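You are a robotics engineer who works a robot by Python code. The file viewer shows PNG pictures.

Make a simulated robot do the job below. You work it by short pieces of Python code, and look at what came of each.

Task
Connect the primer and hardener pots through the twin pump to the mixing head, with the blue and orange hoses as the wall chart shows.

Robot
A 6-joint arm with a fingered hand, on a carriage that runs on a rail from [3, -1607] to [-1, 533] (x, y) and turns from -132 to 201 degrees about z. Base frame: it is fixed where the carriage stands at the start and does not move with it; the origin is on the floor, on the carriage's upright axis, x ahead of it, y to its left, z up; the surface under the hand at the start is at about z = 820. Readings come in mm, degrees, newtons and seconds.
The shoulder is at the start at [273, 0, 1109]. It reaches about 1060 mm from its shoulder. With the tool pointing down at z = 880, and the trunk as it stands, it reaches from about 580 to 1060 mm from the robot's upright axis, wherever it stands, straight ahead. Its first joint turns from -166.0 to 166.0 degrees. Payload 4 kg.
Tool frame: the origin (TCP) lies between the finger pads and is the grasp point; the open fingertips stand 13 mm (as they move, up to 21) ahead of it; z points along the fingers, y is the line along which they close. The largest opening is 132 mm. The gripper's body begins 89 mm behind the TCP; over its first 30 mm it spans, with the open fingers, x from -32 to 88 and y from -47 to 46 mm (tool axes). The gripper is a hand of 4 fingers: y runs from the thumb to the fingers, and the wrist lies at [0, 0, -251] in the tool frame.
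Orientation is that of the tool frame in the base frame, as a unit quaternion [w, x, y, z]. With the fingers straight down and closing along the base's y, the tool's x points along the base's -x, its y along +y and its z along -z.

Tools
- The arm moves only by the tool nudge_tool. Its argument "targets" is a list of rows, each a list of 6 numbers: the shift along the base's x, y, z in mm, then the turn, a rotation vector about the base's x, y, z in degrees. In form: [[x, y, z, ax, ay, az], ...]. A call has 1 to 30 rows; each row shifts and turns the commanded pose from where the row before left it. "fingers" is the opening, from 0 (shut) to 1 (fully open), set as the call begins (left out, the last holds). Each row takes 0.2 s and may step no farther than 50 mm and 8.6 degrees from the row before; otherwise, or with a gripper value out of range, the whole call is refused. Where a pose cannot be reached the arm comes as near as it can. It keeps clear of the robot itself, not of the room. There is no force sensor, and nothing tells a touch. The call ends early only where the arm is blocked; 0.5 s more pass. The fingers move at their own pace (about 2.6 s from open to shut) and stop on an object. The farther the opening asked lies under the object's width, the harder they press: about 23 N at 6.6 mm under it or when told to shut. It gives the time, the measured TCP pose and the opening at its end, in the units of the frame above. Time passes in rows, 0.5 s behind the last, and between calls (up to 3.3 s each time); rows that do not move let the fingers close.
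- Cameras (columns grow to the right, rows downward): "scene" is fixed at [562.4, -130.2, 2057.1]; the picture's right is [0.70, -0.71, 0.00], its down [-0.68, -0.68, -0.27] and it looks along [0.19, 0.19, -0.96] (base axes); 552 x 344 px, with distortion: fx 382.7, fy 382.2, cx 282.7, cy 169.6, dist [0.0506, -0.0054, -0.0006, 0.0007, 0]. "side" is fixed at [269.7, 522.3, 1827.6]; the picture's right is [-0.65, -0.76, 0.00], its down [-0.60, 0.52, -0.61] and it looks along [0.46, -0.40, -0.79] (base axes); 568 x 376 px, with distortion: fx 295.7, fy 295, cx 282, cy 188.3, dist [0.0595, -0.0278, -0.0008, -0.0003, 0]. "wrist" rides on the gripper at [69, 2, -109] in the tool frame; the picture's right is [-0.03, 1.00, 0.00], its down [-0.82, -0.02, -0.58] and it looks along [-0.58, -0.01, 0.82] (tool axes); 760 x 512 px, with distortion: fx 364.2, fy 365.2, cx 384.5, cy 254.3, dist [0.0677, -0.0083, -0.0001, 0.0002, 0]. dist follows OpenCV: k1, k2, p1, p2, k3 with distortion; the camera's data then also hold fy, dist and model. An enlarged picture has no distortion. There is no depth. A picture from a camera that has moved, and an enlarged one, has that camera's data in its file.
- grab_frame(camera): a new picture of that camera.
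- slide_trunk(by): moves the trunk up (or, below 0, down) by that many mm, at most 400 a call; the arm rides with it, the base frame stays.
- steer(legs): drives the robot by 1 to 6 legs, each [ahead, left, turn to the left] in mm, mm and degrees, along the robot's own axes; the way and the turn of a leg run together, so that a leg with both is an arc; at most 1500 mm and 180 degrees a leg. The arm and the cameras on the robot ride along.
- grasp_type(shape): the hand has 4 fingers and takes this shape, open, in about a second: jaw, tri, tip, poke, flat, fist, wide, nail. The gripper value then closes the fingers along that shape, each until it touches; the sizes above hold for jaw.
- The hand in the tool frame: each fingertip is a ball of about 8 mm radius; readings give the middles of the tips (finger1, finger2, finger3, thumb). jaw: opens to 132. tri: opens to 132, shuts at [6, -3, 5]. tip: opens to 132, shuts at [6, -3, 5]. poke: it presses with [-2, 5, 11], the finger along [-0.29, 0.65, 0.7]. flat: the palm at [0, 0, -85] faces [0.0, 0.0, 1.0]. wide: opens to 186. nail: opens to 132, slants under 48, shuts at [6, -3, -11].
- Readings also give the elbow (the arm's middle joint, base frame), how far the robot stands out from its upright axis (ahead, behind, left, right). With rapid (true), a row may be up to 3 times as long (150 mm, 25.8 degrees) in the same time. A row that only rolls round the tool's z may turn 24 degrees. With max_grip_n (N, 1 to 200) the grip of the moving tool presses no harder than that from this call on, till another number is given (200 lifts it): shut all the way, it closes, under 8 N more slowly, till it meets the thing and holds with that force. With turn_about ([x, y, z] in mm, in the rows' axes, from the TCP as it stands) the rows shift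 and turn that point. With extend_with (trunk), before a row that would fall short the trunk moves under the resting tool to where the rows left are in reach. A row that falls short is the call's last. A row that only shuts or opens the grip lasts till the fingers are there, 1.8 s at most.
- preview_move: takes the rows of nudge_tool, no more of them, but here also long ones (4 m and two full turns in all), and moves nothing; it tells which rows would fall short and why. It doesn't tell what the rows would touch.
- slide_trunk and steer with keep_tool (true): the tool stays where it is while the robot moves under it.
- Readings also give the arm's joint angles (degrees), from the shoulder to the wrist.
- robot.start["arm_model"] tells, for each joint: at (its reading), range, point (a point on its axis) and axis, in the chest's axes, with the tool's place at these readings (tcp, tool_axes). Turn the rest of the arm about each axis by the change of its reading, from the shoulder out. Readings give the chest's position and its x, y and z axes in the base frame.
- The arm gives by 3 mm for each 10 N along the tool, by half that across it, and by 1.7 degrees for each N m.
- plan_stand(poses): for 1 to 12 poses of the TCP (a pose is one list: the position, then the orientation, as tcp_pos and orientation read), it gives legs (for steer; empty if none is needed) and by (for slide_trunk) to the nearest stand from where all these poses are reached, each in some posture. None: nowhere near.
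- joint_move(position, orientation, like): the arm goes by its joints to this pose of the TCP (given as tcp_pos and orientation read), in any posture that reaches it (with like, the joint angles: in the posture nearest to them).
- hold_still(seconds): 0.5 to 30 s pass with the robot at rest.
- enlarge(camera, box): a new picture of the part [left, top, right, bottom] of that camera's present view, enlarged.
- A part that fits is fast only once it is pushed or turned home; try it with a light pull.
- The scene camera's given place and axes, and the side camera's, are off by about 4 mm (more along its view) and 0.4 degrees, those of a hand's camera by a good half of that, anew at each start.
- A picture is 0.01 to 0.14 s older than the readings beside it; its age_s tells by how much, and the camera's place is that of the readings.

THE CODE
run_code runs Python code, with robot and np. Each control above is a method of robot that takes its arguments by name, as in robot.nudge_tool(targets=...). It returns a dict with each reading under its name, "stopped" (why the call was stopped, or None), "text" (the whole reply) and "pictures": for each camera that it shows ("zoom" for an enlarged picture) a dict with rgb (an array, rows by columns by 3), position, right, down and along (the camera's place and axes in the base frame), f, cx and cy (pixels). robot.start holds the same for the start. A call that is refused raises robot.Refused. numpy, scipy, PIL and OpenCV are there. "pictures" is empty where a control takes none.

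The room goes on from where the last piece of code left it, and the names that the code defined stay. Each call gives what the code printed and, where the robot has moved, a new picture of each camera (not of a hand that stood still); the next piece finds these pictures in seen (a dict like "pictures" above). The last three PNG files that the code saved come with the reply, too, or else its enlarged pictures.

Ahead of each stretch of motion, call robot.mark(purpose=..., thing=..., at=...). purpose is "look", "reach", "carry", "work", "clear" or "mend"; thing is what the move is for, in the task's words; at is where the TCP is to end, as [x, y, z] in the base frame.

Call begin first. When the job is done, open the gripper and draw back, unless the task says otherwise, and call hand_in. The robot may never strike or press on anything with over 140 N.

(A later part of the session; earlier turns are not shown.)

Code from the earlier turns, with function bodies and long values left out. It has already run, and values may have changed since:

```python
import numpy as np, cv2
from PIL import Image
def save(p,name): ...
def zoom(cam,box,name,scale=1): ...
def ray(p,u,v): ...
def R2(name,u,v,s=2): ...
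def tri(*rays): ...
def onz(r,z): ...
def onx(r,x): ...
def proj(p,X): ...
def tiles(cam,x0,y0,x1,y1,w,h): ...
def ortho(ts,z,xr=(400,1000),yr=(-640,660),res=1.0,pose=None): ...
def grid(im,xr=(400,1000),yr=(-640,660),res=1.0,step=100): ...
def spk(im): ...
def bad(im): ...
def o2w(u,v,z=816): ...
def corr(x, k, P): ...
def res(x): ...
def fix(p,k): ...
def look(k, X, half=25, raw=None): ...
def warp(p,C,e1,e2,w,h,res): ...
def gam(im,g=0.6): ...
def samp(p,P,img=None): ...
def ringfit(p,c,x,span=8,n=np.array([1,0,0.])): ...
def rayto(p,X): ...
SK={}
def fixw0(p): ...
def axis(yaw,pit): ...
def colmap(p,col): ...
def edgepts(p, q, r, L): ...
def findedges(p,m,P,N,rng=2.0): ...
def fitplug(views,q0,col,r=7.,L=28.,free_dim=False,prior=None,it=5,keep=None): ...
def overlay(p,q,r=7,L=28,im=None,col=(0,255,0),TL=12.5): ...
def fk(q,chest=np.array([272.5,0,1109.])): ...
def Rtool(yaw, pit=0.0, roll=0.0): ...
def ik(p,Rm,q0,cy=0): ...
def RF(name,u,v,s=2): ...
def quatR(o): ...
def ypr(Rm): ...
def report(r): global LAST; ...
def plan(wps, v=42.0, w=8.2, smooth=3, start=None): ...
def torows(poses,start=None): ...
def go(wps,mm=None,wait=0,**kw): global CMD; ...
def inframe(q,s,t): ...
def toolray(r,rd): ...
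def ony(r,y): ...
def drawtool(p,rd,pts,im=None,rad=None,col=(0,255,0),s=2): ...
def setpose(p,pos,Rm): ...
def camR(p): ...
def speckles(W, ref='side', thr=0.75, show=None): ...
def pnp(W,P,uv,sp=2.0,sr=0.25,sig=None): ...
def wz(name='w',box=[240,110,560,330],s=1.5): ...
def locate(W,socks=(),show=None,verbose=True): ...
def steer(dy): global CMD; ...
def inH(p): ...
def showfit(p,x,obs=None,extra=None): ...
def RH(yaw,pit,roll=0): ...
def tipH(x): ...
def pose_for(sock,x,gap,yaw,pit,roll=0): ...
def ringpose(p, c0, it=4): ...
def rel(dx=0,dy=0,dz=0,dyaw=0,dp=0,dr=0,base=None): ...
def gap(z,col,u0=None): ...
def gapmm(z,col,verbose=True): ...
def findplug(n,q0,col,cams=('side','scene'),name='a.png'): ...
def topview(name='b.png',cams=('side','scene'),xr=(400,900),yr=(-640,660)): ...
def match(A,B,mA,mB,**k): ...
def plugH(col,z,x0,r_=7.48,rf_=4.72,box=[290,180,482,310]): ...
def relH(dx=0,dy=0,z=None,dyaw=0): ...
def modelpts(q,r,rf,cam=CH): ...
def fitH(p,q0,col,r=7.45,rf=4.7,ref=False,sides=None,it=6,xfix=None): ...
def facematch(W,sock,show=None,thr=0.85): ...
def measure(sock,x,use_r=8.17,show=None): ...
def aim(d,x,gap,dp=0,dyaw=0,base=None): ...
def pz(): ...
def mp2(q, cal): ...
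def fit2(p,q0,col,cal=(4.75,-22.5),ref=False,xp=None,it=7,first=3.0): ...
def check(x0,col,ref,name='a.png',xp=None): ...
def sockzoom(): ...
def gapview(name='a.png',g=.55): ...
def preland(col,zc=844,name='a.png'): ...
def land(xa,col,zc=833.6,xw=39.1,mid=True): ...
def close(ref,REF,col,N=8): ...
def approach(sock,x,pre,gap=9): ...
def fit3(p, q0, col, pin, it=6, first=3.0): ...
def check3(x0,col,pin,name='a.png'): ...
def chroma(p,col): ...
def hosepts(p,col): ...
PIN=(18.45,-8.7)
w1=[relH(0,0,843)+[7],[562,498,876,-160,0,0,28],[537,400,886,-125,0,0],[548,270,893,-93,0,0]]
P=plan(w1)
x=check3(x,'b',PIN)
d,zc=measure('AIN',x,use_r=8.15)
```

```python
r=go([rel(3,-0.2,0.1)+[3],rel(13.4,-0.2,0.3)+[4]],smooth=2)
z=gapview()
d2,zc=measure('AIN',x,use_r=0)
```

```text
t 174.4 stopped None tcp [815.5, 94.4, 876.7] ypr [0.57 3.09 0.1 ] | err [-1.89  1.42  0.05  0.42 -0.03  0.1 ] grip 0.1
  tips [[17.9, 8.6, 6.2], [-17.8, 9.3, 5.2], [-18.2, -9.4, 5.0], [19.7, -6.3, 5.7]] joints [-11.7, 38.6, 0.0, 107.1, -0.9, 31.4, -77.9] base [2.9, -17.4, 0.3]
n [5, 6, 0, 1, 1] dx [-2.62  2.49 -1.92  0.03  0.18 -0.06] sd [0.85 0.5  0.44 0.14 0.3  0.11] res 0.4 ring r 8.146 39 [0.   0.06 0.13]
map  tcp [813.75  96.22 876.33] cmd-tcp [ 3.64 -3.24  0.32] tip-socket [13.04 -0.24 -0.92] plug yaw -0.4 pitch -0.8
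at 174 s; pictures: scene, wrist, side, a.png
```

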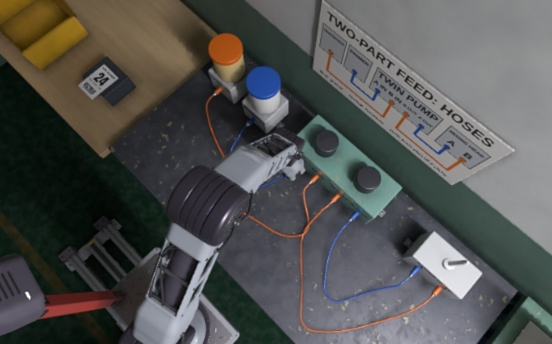

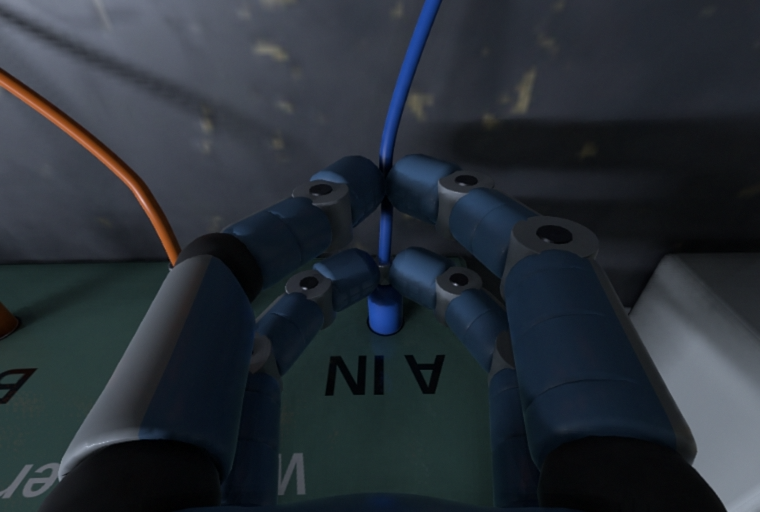

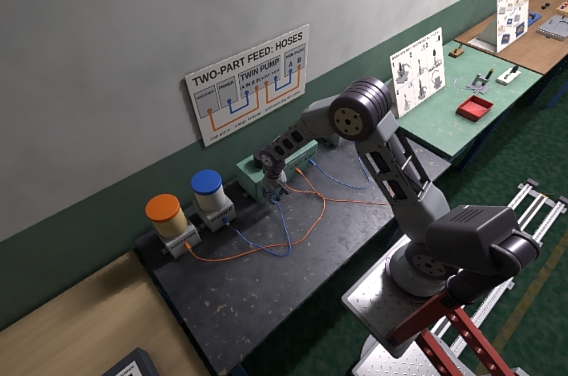

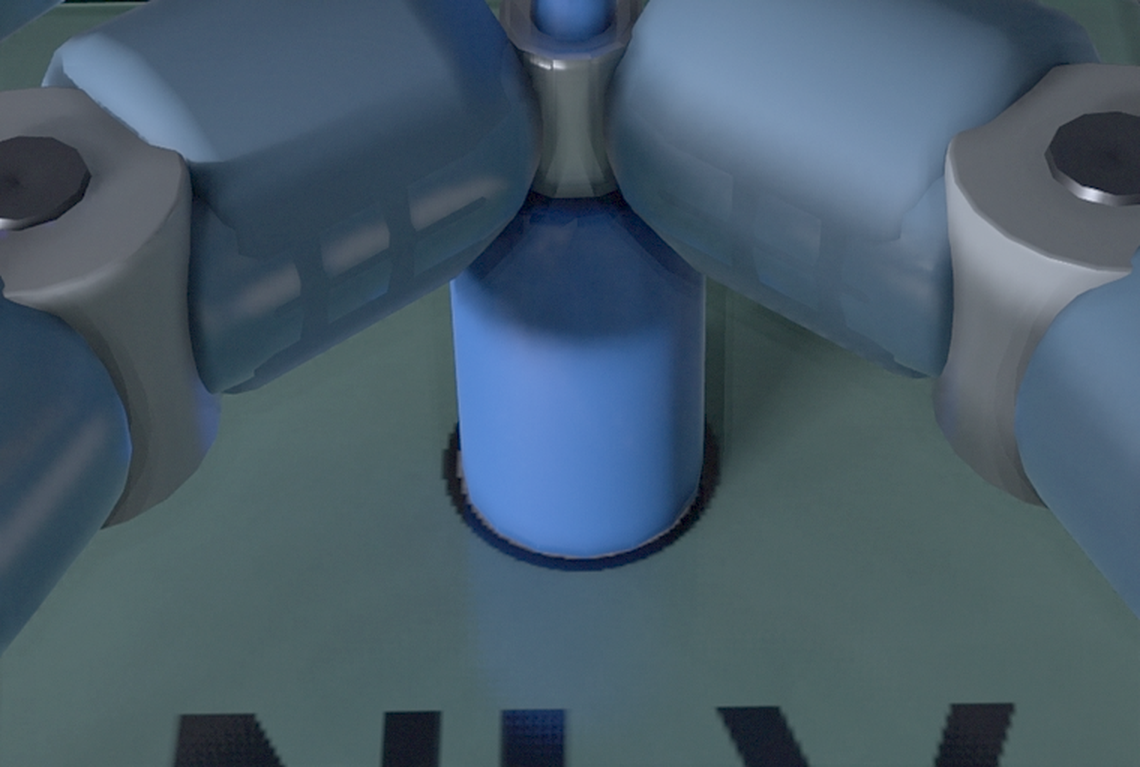

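```python
r=go([rel(-6.0,0,-0.3)+[3.5]],smooth=1)
z=gapview()
d2,zc=measure('AIN',x,use_r=0)
```

```text
t 175.3 stopped None tcp [813.5, 94.1, 877.4] ypr [0.45 3.44 0.22] | err [2.11 1.15 1.05 0.3  0.31 0.22] grip 0.1
  tips [[17.9, 8.6, 6.2], [-17.8, 9.3, 5.2], [-18.2, -9.4, 5.0], [18.6, -7.5, 5.4]] joints [-11.8, 38.2, 0.0, 107.8, -1.0, 30.6, -77.7] base [2.9, -17.4, 0.3]
n [6, 7, 0, 5, 1] dx [-2.47  2.48 -2.08 -0.1   0.03  0.03] sd [0.6  0.38 0.33 0.1  0.21 0.1 ] res 0.43 ring r 8.151 38 [0.   0.09 0.31]
map  tcp [812.74  96.31 876.69] cmd-tcp [-1.35 -3.36 -0.34] tip-socket [12.11 -0.18 -0.05] plug yaw -0.4 pitch -0.2
at 175 s; pictures: scene, wrist, side, a.png
```

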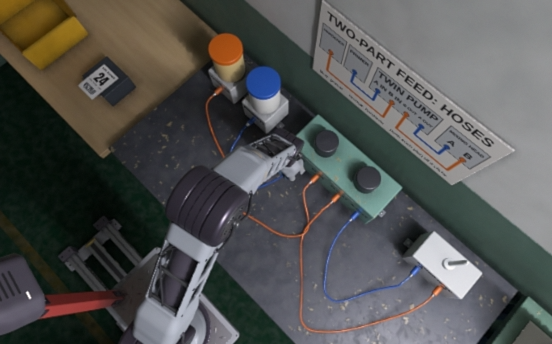

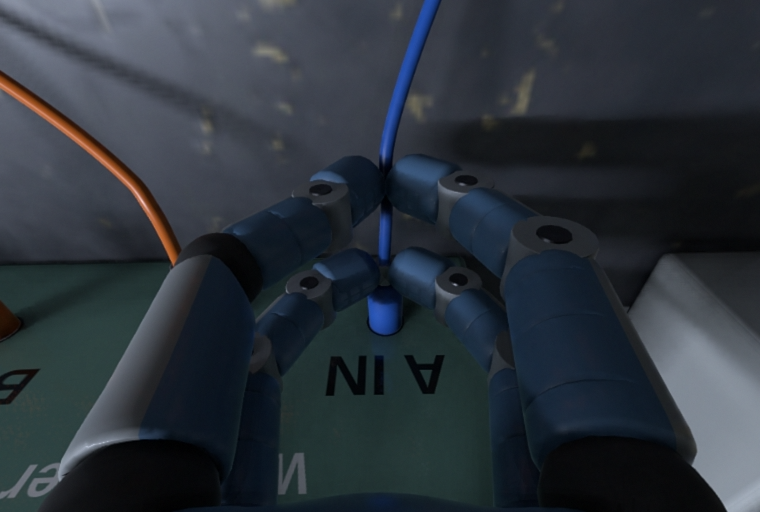

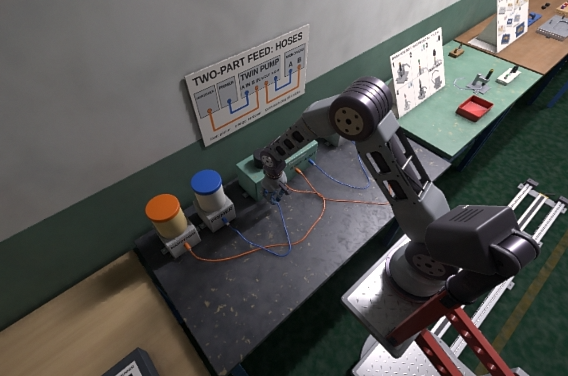

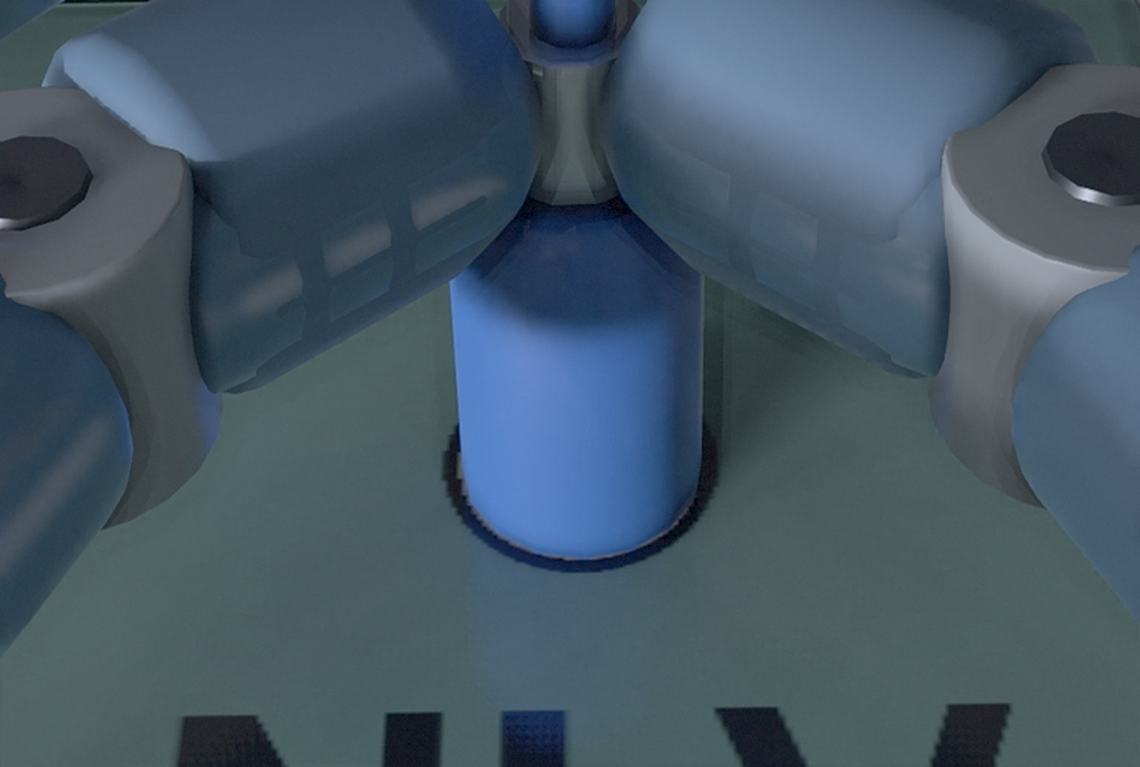

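```python
robot.mark(purpose='clear',thing='blue hose plug in pump A IN',at=[660,93,990])
r=go([],mm=16,wait=2)
r=go([rel(-6,0,32,0,-2)+[18],[770,93,945,0,0,0],[660,93,990,0,0,0]],mm=40)
topview()
ims=[]
for k in ('scene','side'):
    row=[]
    for s in ['H','P','AIN','BIN','BOUT','AOUT','HA','HB']:
        X=SK[s]+[-10,0,0]; p=look(k,X,22); u,v=proj(p,X)[0].astype(int); H_,W_=p['rgb'].shape[:2]
        u=np.clip(u,110,W_-110); v=np.clip(v,110,H_-110); im=np.ascontiguousarray(cv2.resize(gam(p['rgb'][v-110:v+110,u-110:u+110],.7),(330,330),interpolation=cv2.INTER_CUBIC))
        cv2.putText(im,s,(5,22),0,0.7,(255,255,0),2); row.append(im)
    ims+= [np.hstack(row[:4]),np.hstack(row[4:])]
Image.fromarray(np.vstack(ims)).save('a.png')
ch=robot.enlarge(camera='side',box=[175,15,325,155])['pictures']['zoom']; Image.fromarray(ch['rgb']).resize((ch['rgb'].shape[1]*2,ch['rgb'].shape[0]*2),Image.LANCZOS).save('c.png')
```

```text
t 176.4 stopped None tcp [814.0, 95.4, 877.4] ypr [0.45 3.44 0.22] | err [2.61 2.45 1.05 0.3  0.31 0.22] grip 15.9
  tips [[18.8, 16.4, 5.0], [-17.3, 15.9, 5.1], [-18.1, -15.4, 5.1], [19.3, -16.8, 5.3]] joints [-11.8, 38.2, 0.0, 107.8, -1.0, 30.6, -77.7] base [2.9, -17.4, 0.3]
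t 178.5 stopped None tcp [660.2, 94.0, 990.6] ypr [0.57 0.34 0.11] | err [0.2  1.   0.6  0.57 0.34 0.11] grip 39.2
  tips [[17.7, 27.7, 5.1], [-17.8, 28.4, 5.4], [-18.2, -28.3, 4.4], [19.4, -28.3, 5.3]] joints [-15.8, 13.5, 0.0, 128.2, 0.2, 37.9, -74.7] base [2.9, -17.4, 0.3]
at 178 s; pictures: scene, wrist, side, b.png, a.png, c.png
```

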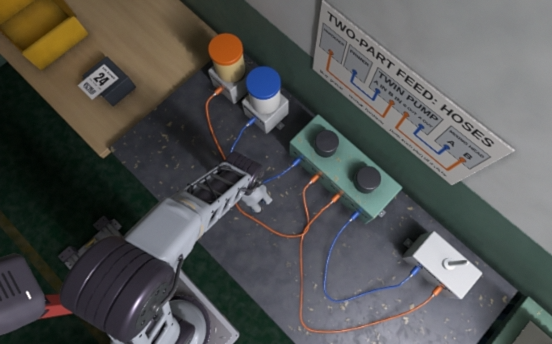

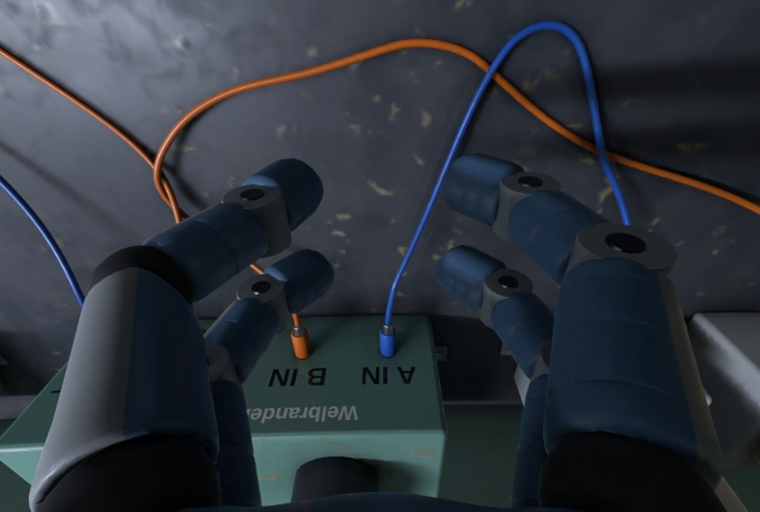

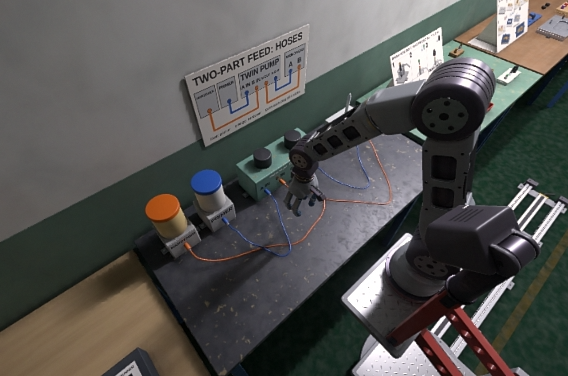

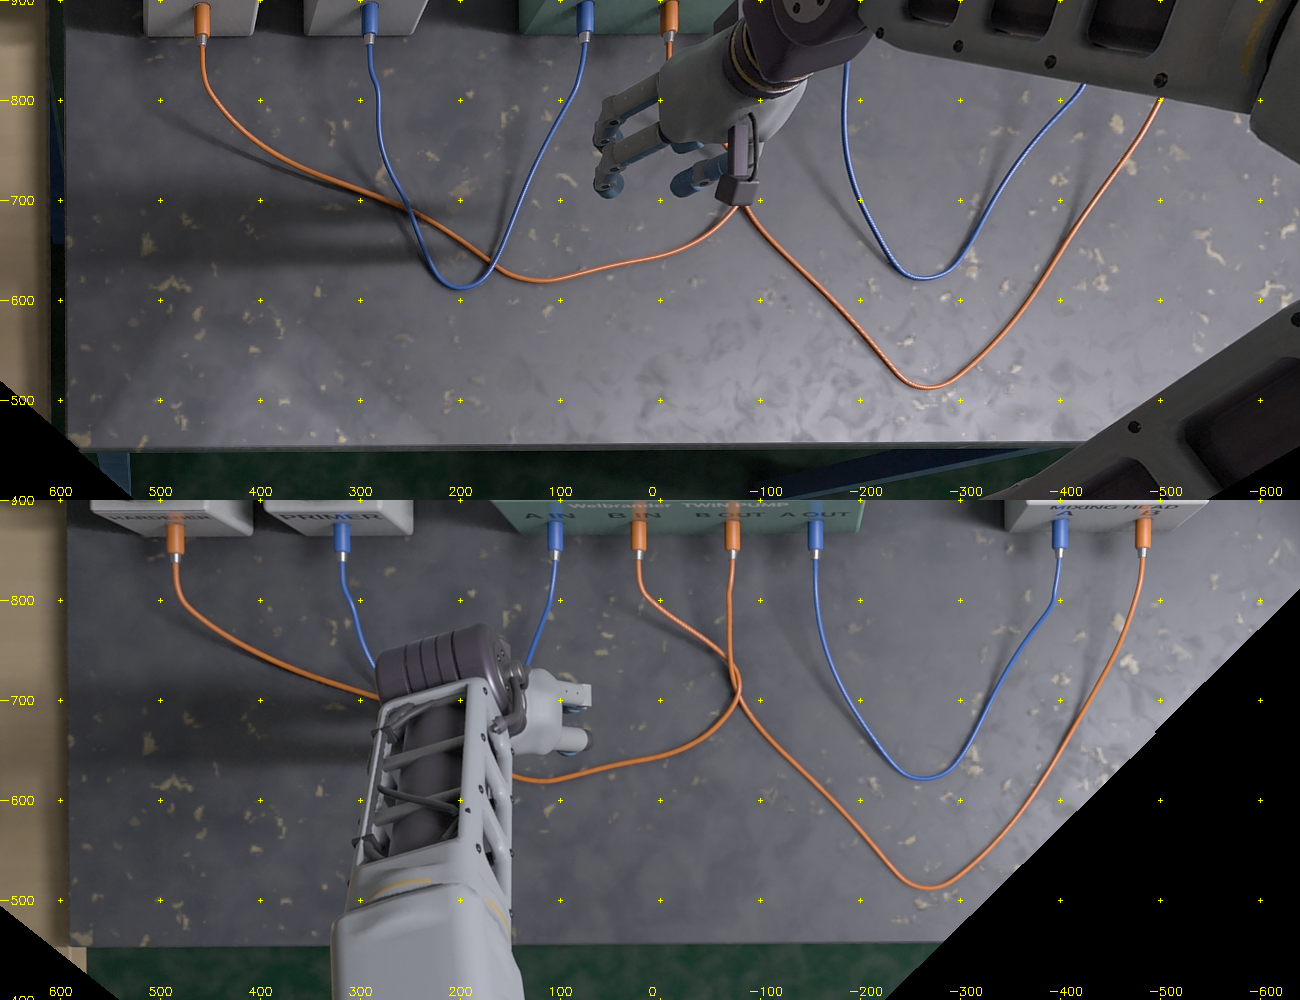

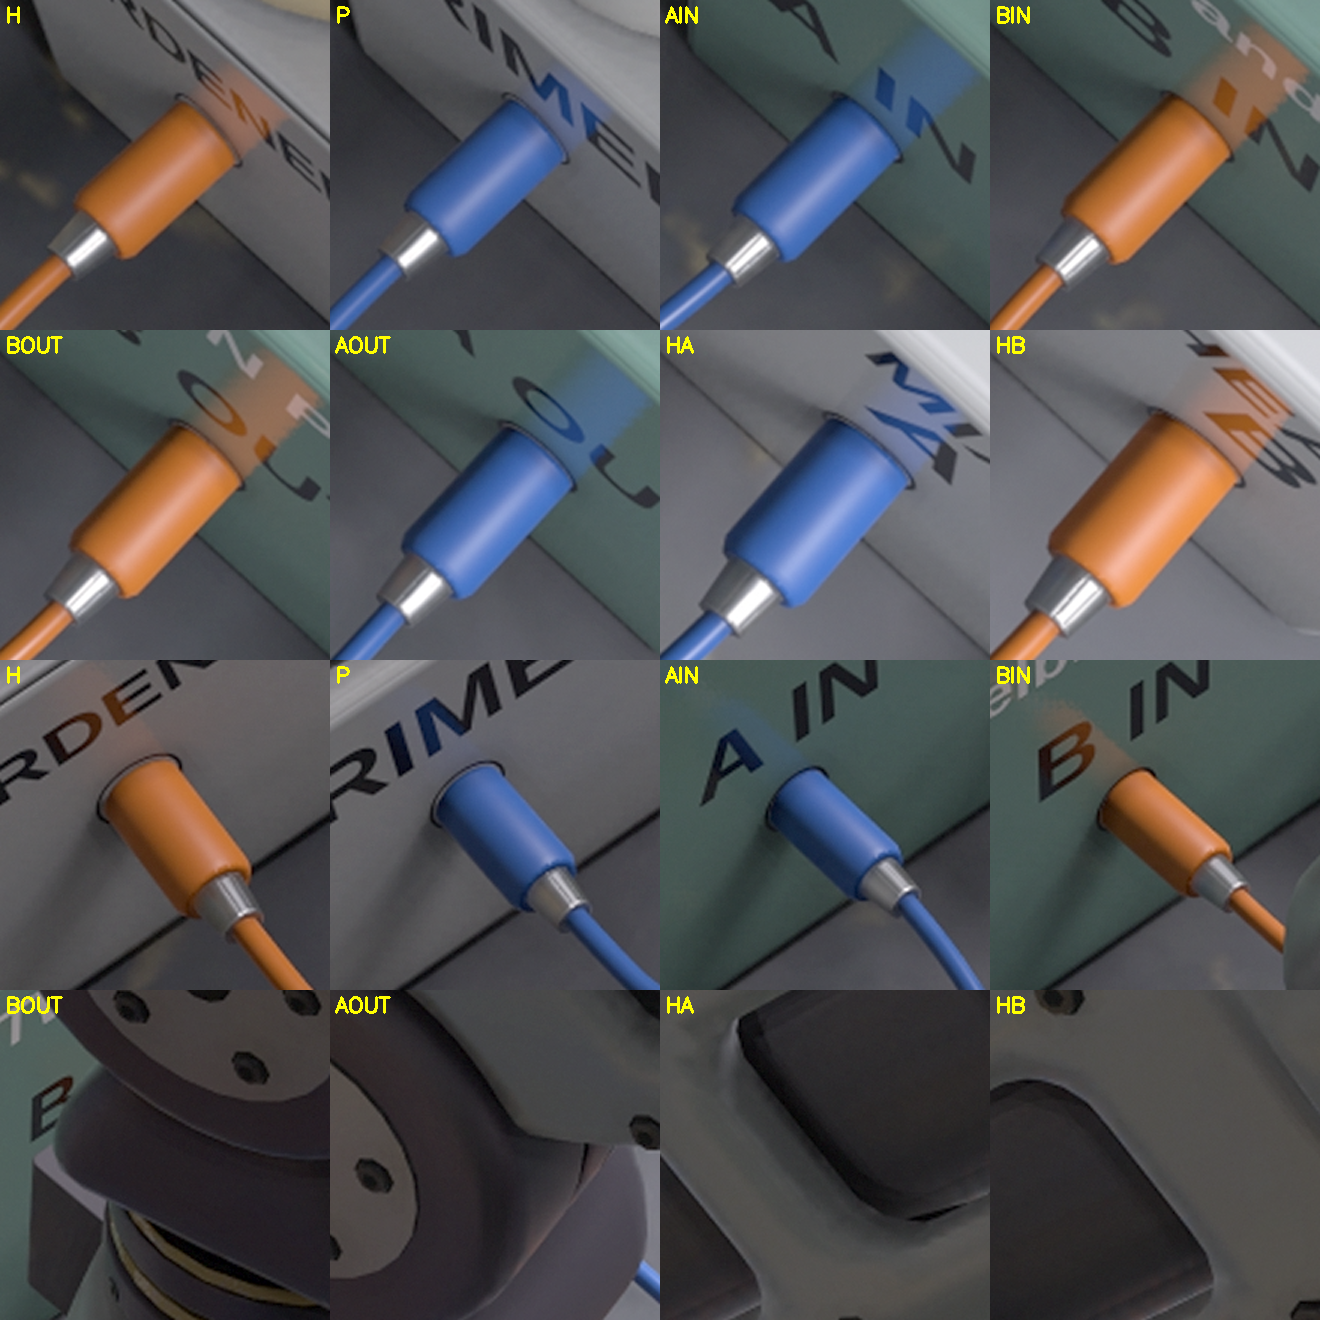

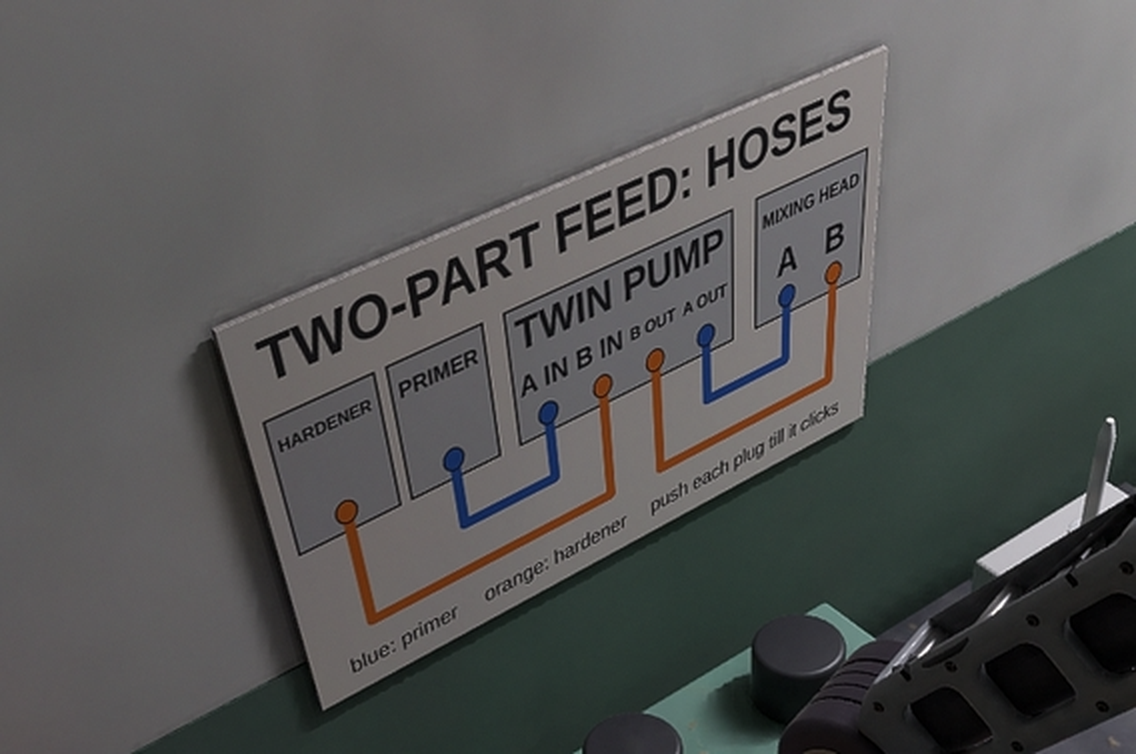

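```python
p=look('scene',np.array([720,-65,830.]),42)
Image.fromarray(gam(p['rgb'],.8)).resize((1104,688),Image.LANCZOS).save('a.png')
rows=[]
for k in ('scene','side'):
    a=robot.start['pictures'][k]['rgb']; b=robot.grab_frame(camera=k)['pictures'][k]['rgb']
    rows.append(np.hstack([a[:,:552],b[:,:552]]))
Image.fromarray(np.vstack(rows)).save('b.png')
```

```text
at 178 s; pictures: a.png, b.png
```

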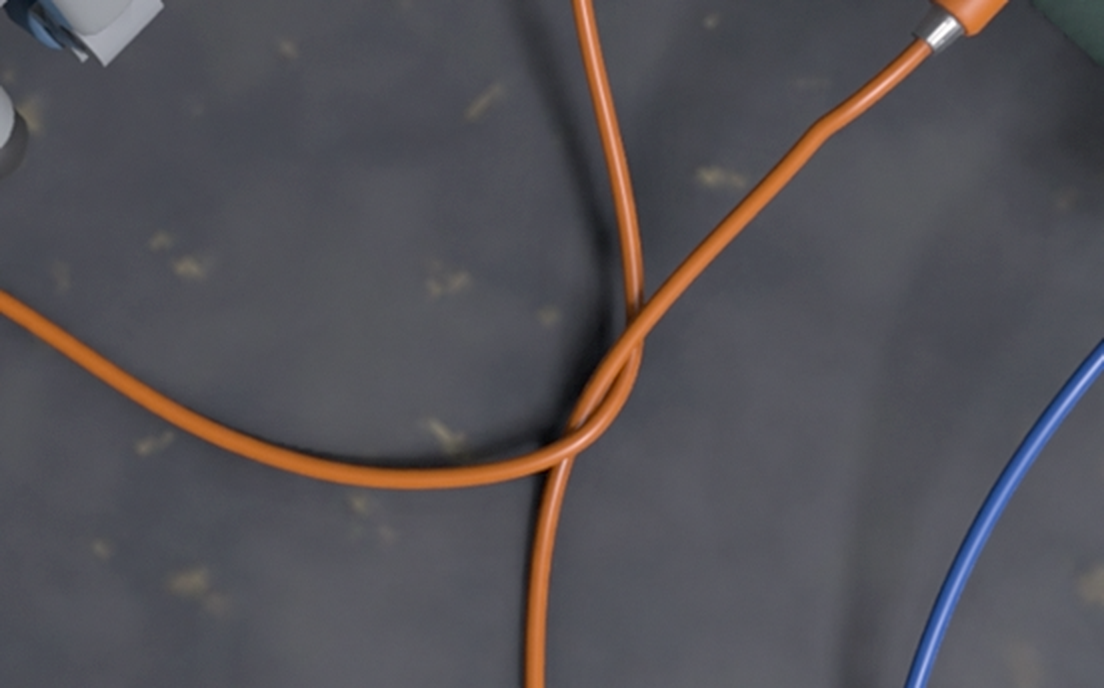

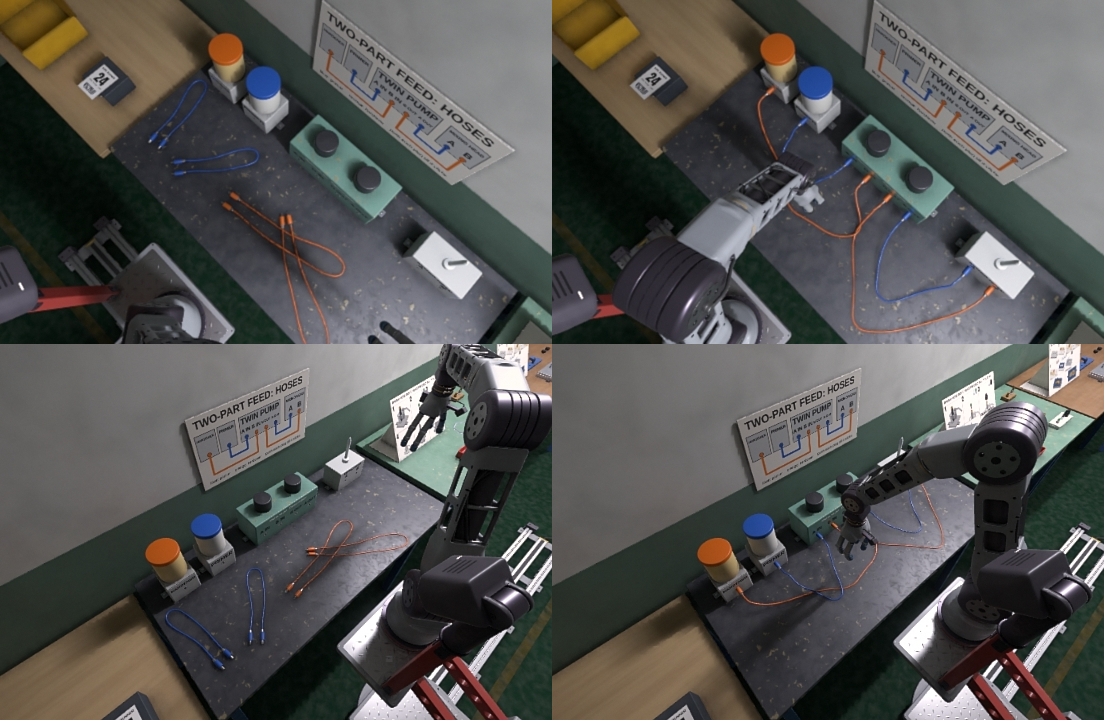

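Request:
hand_in()

```text
Handed in.
```

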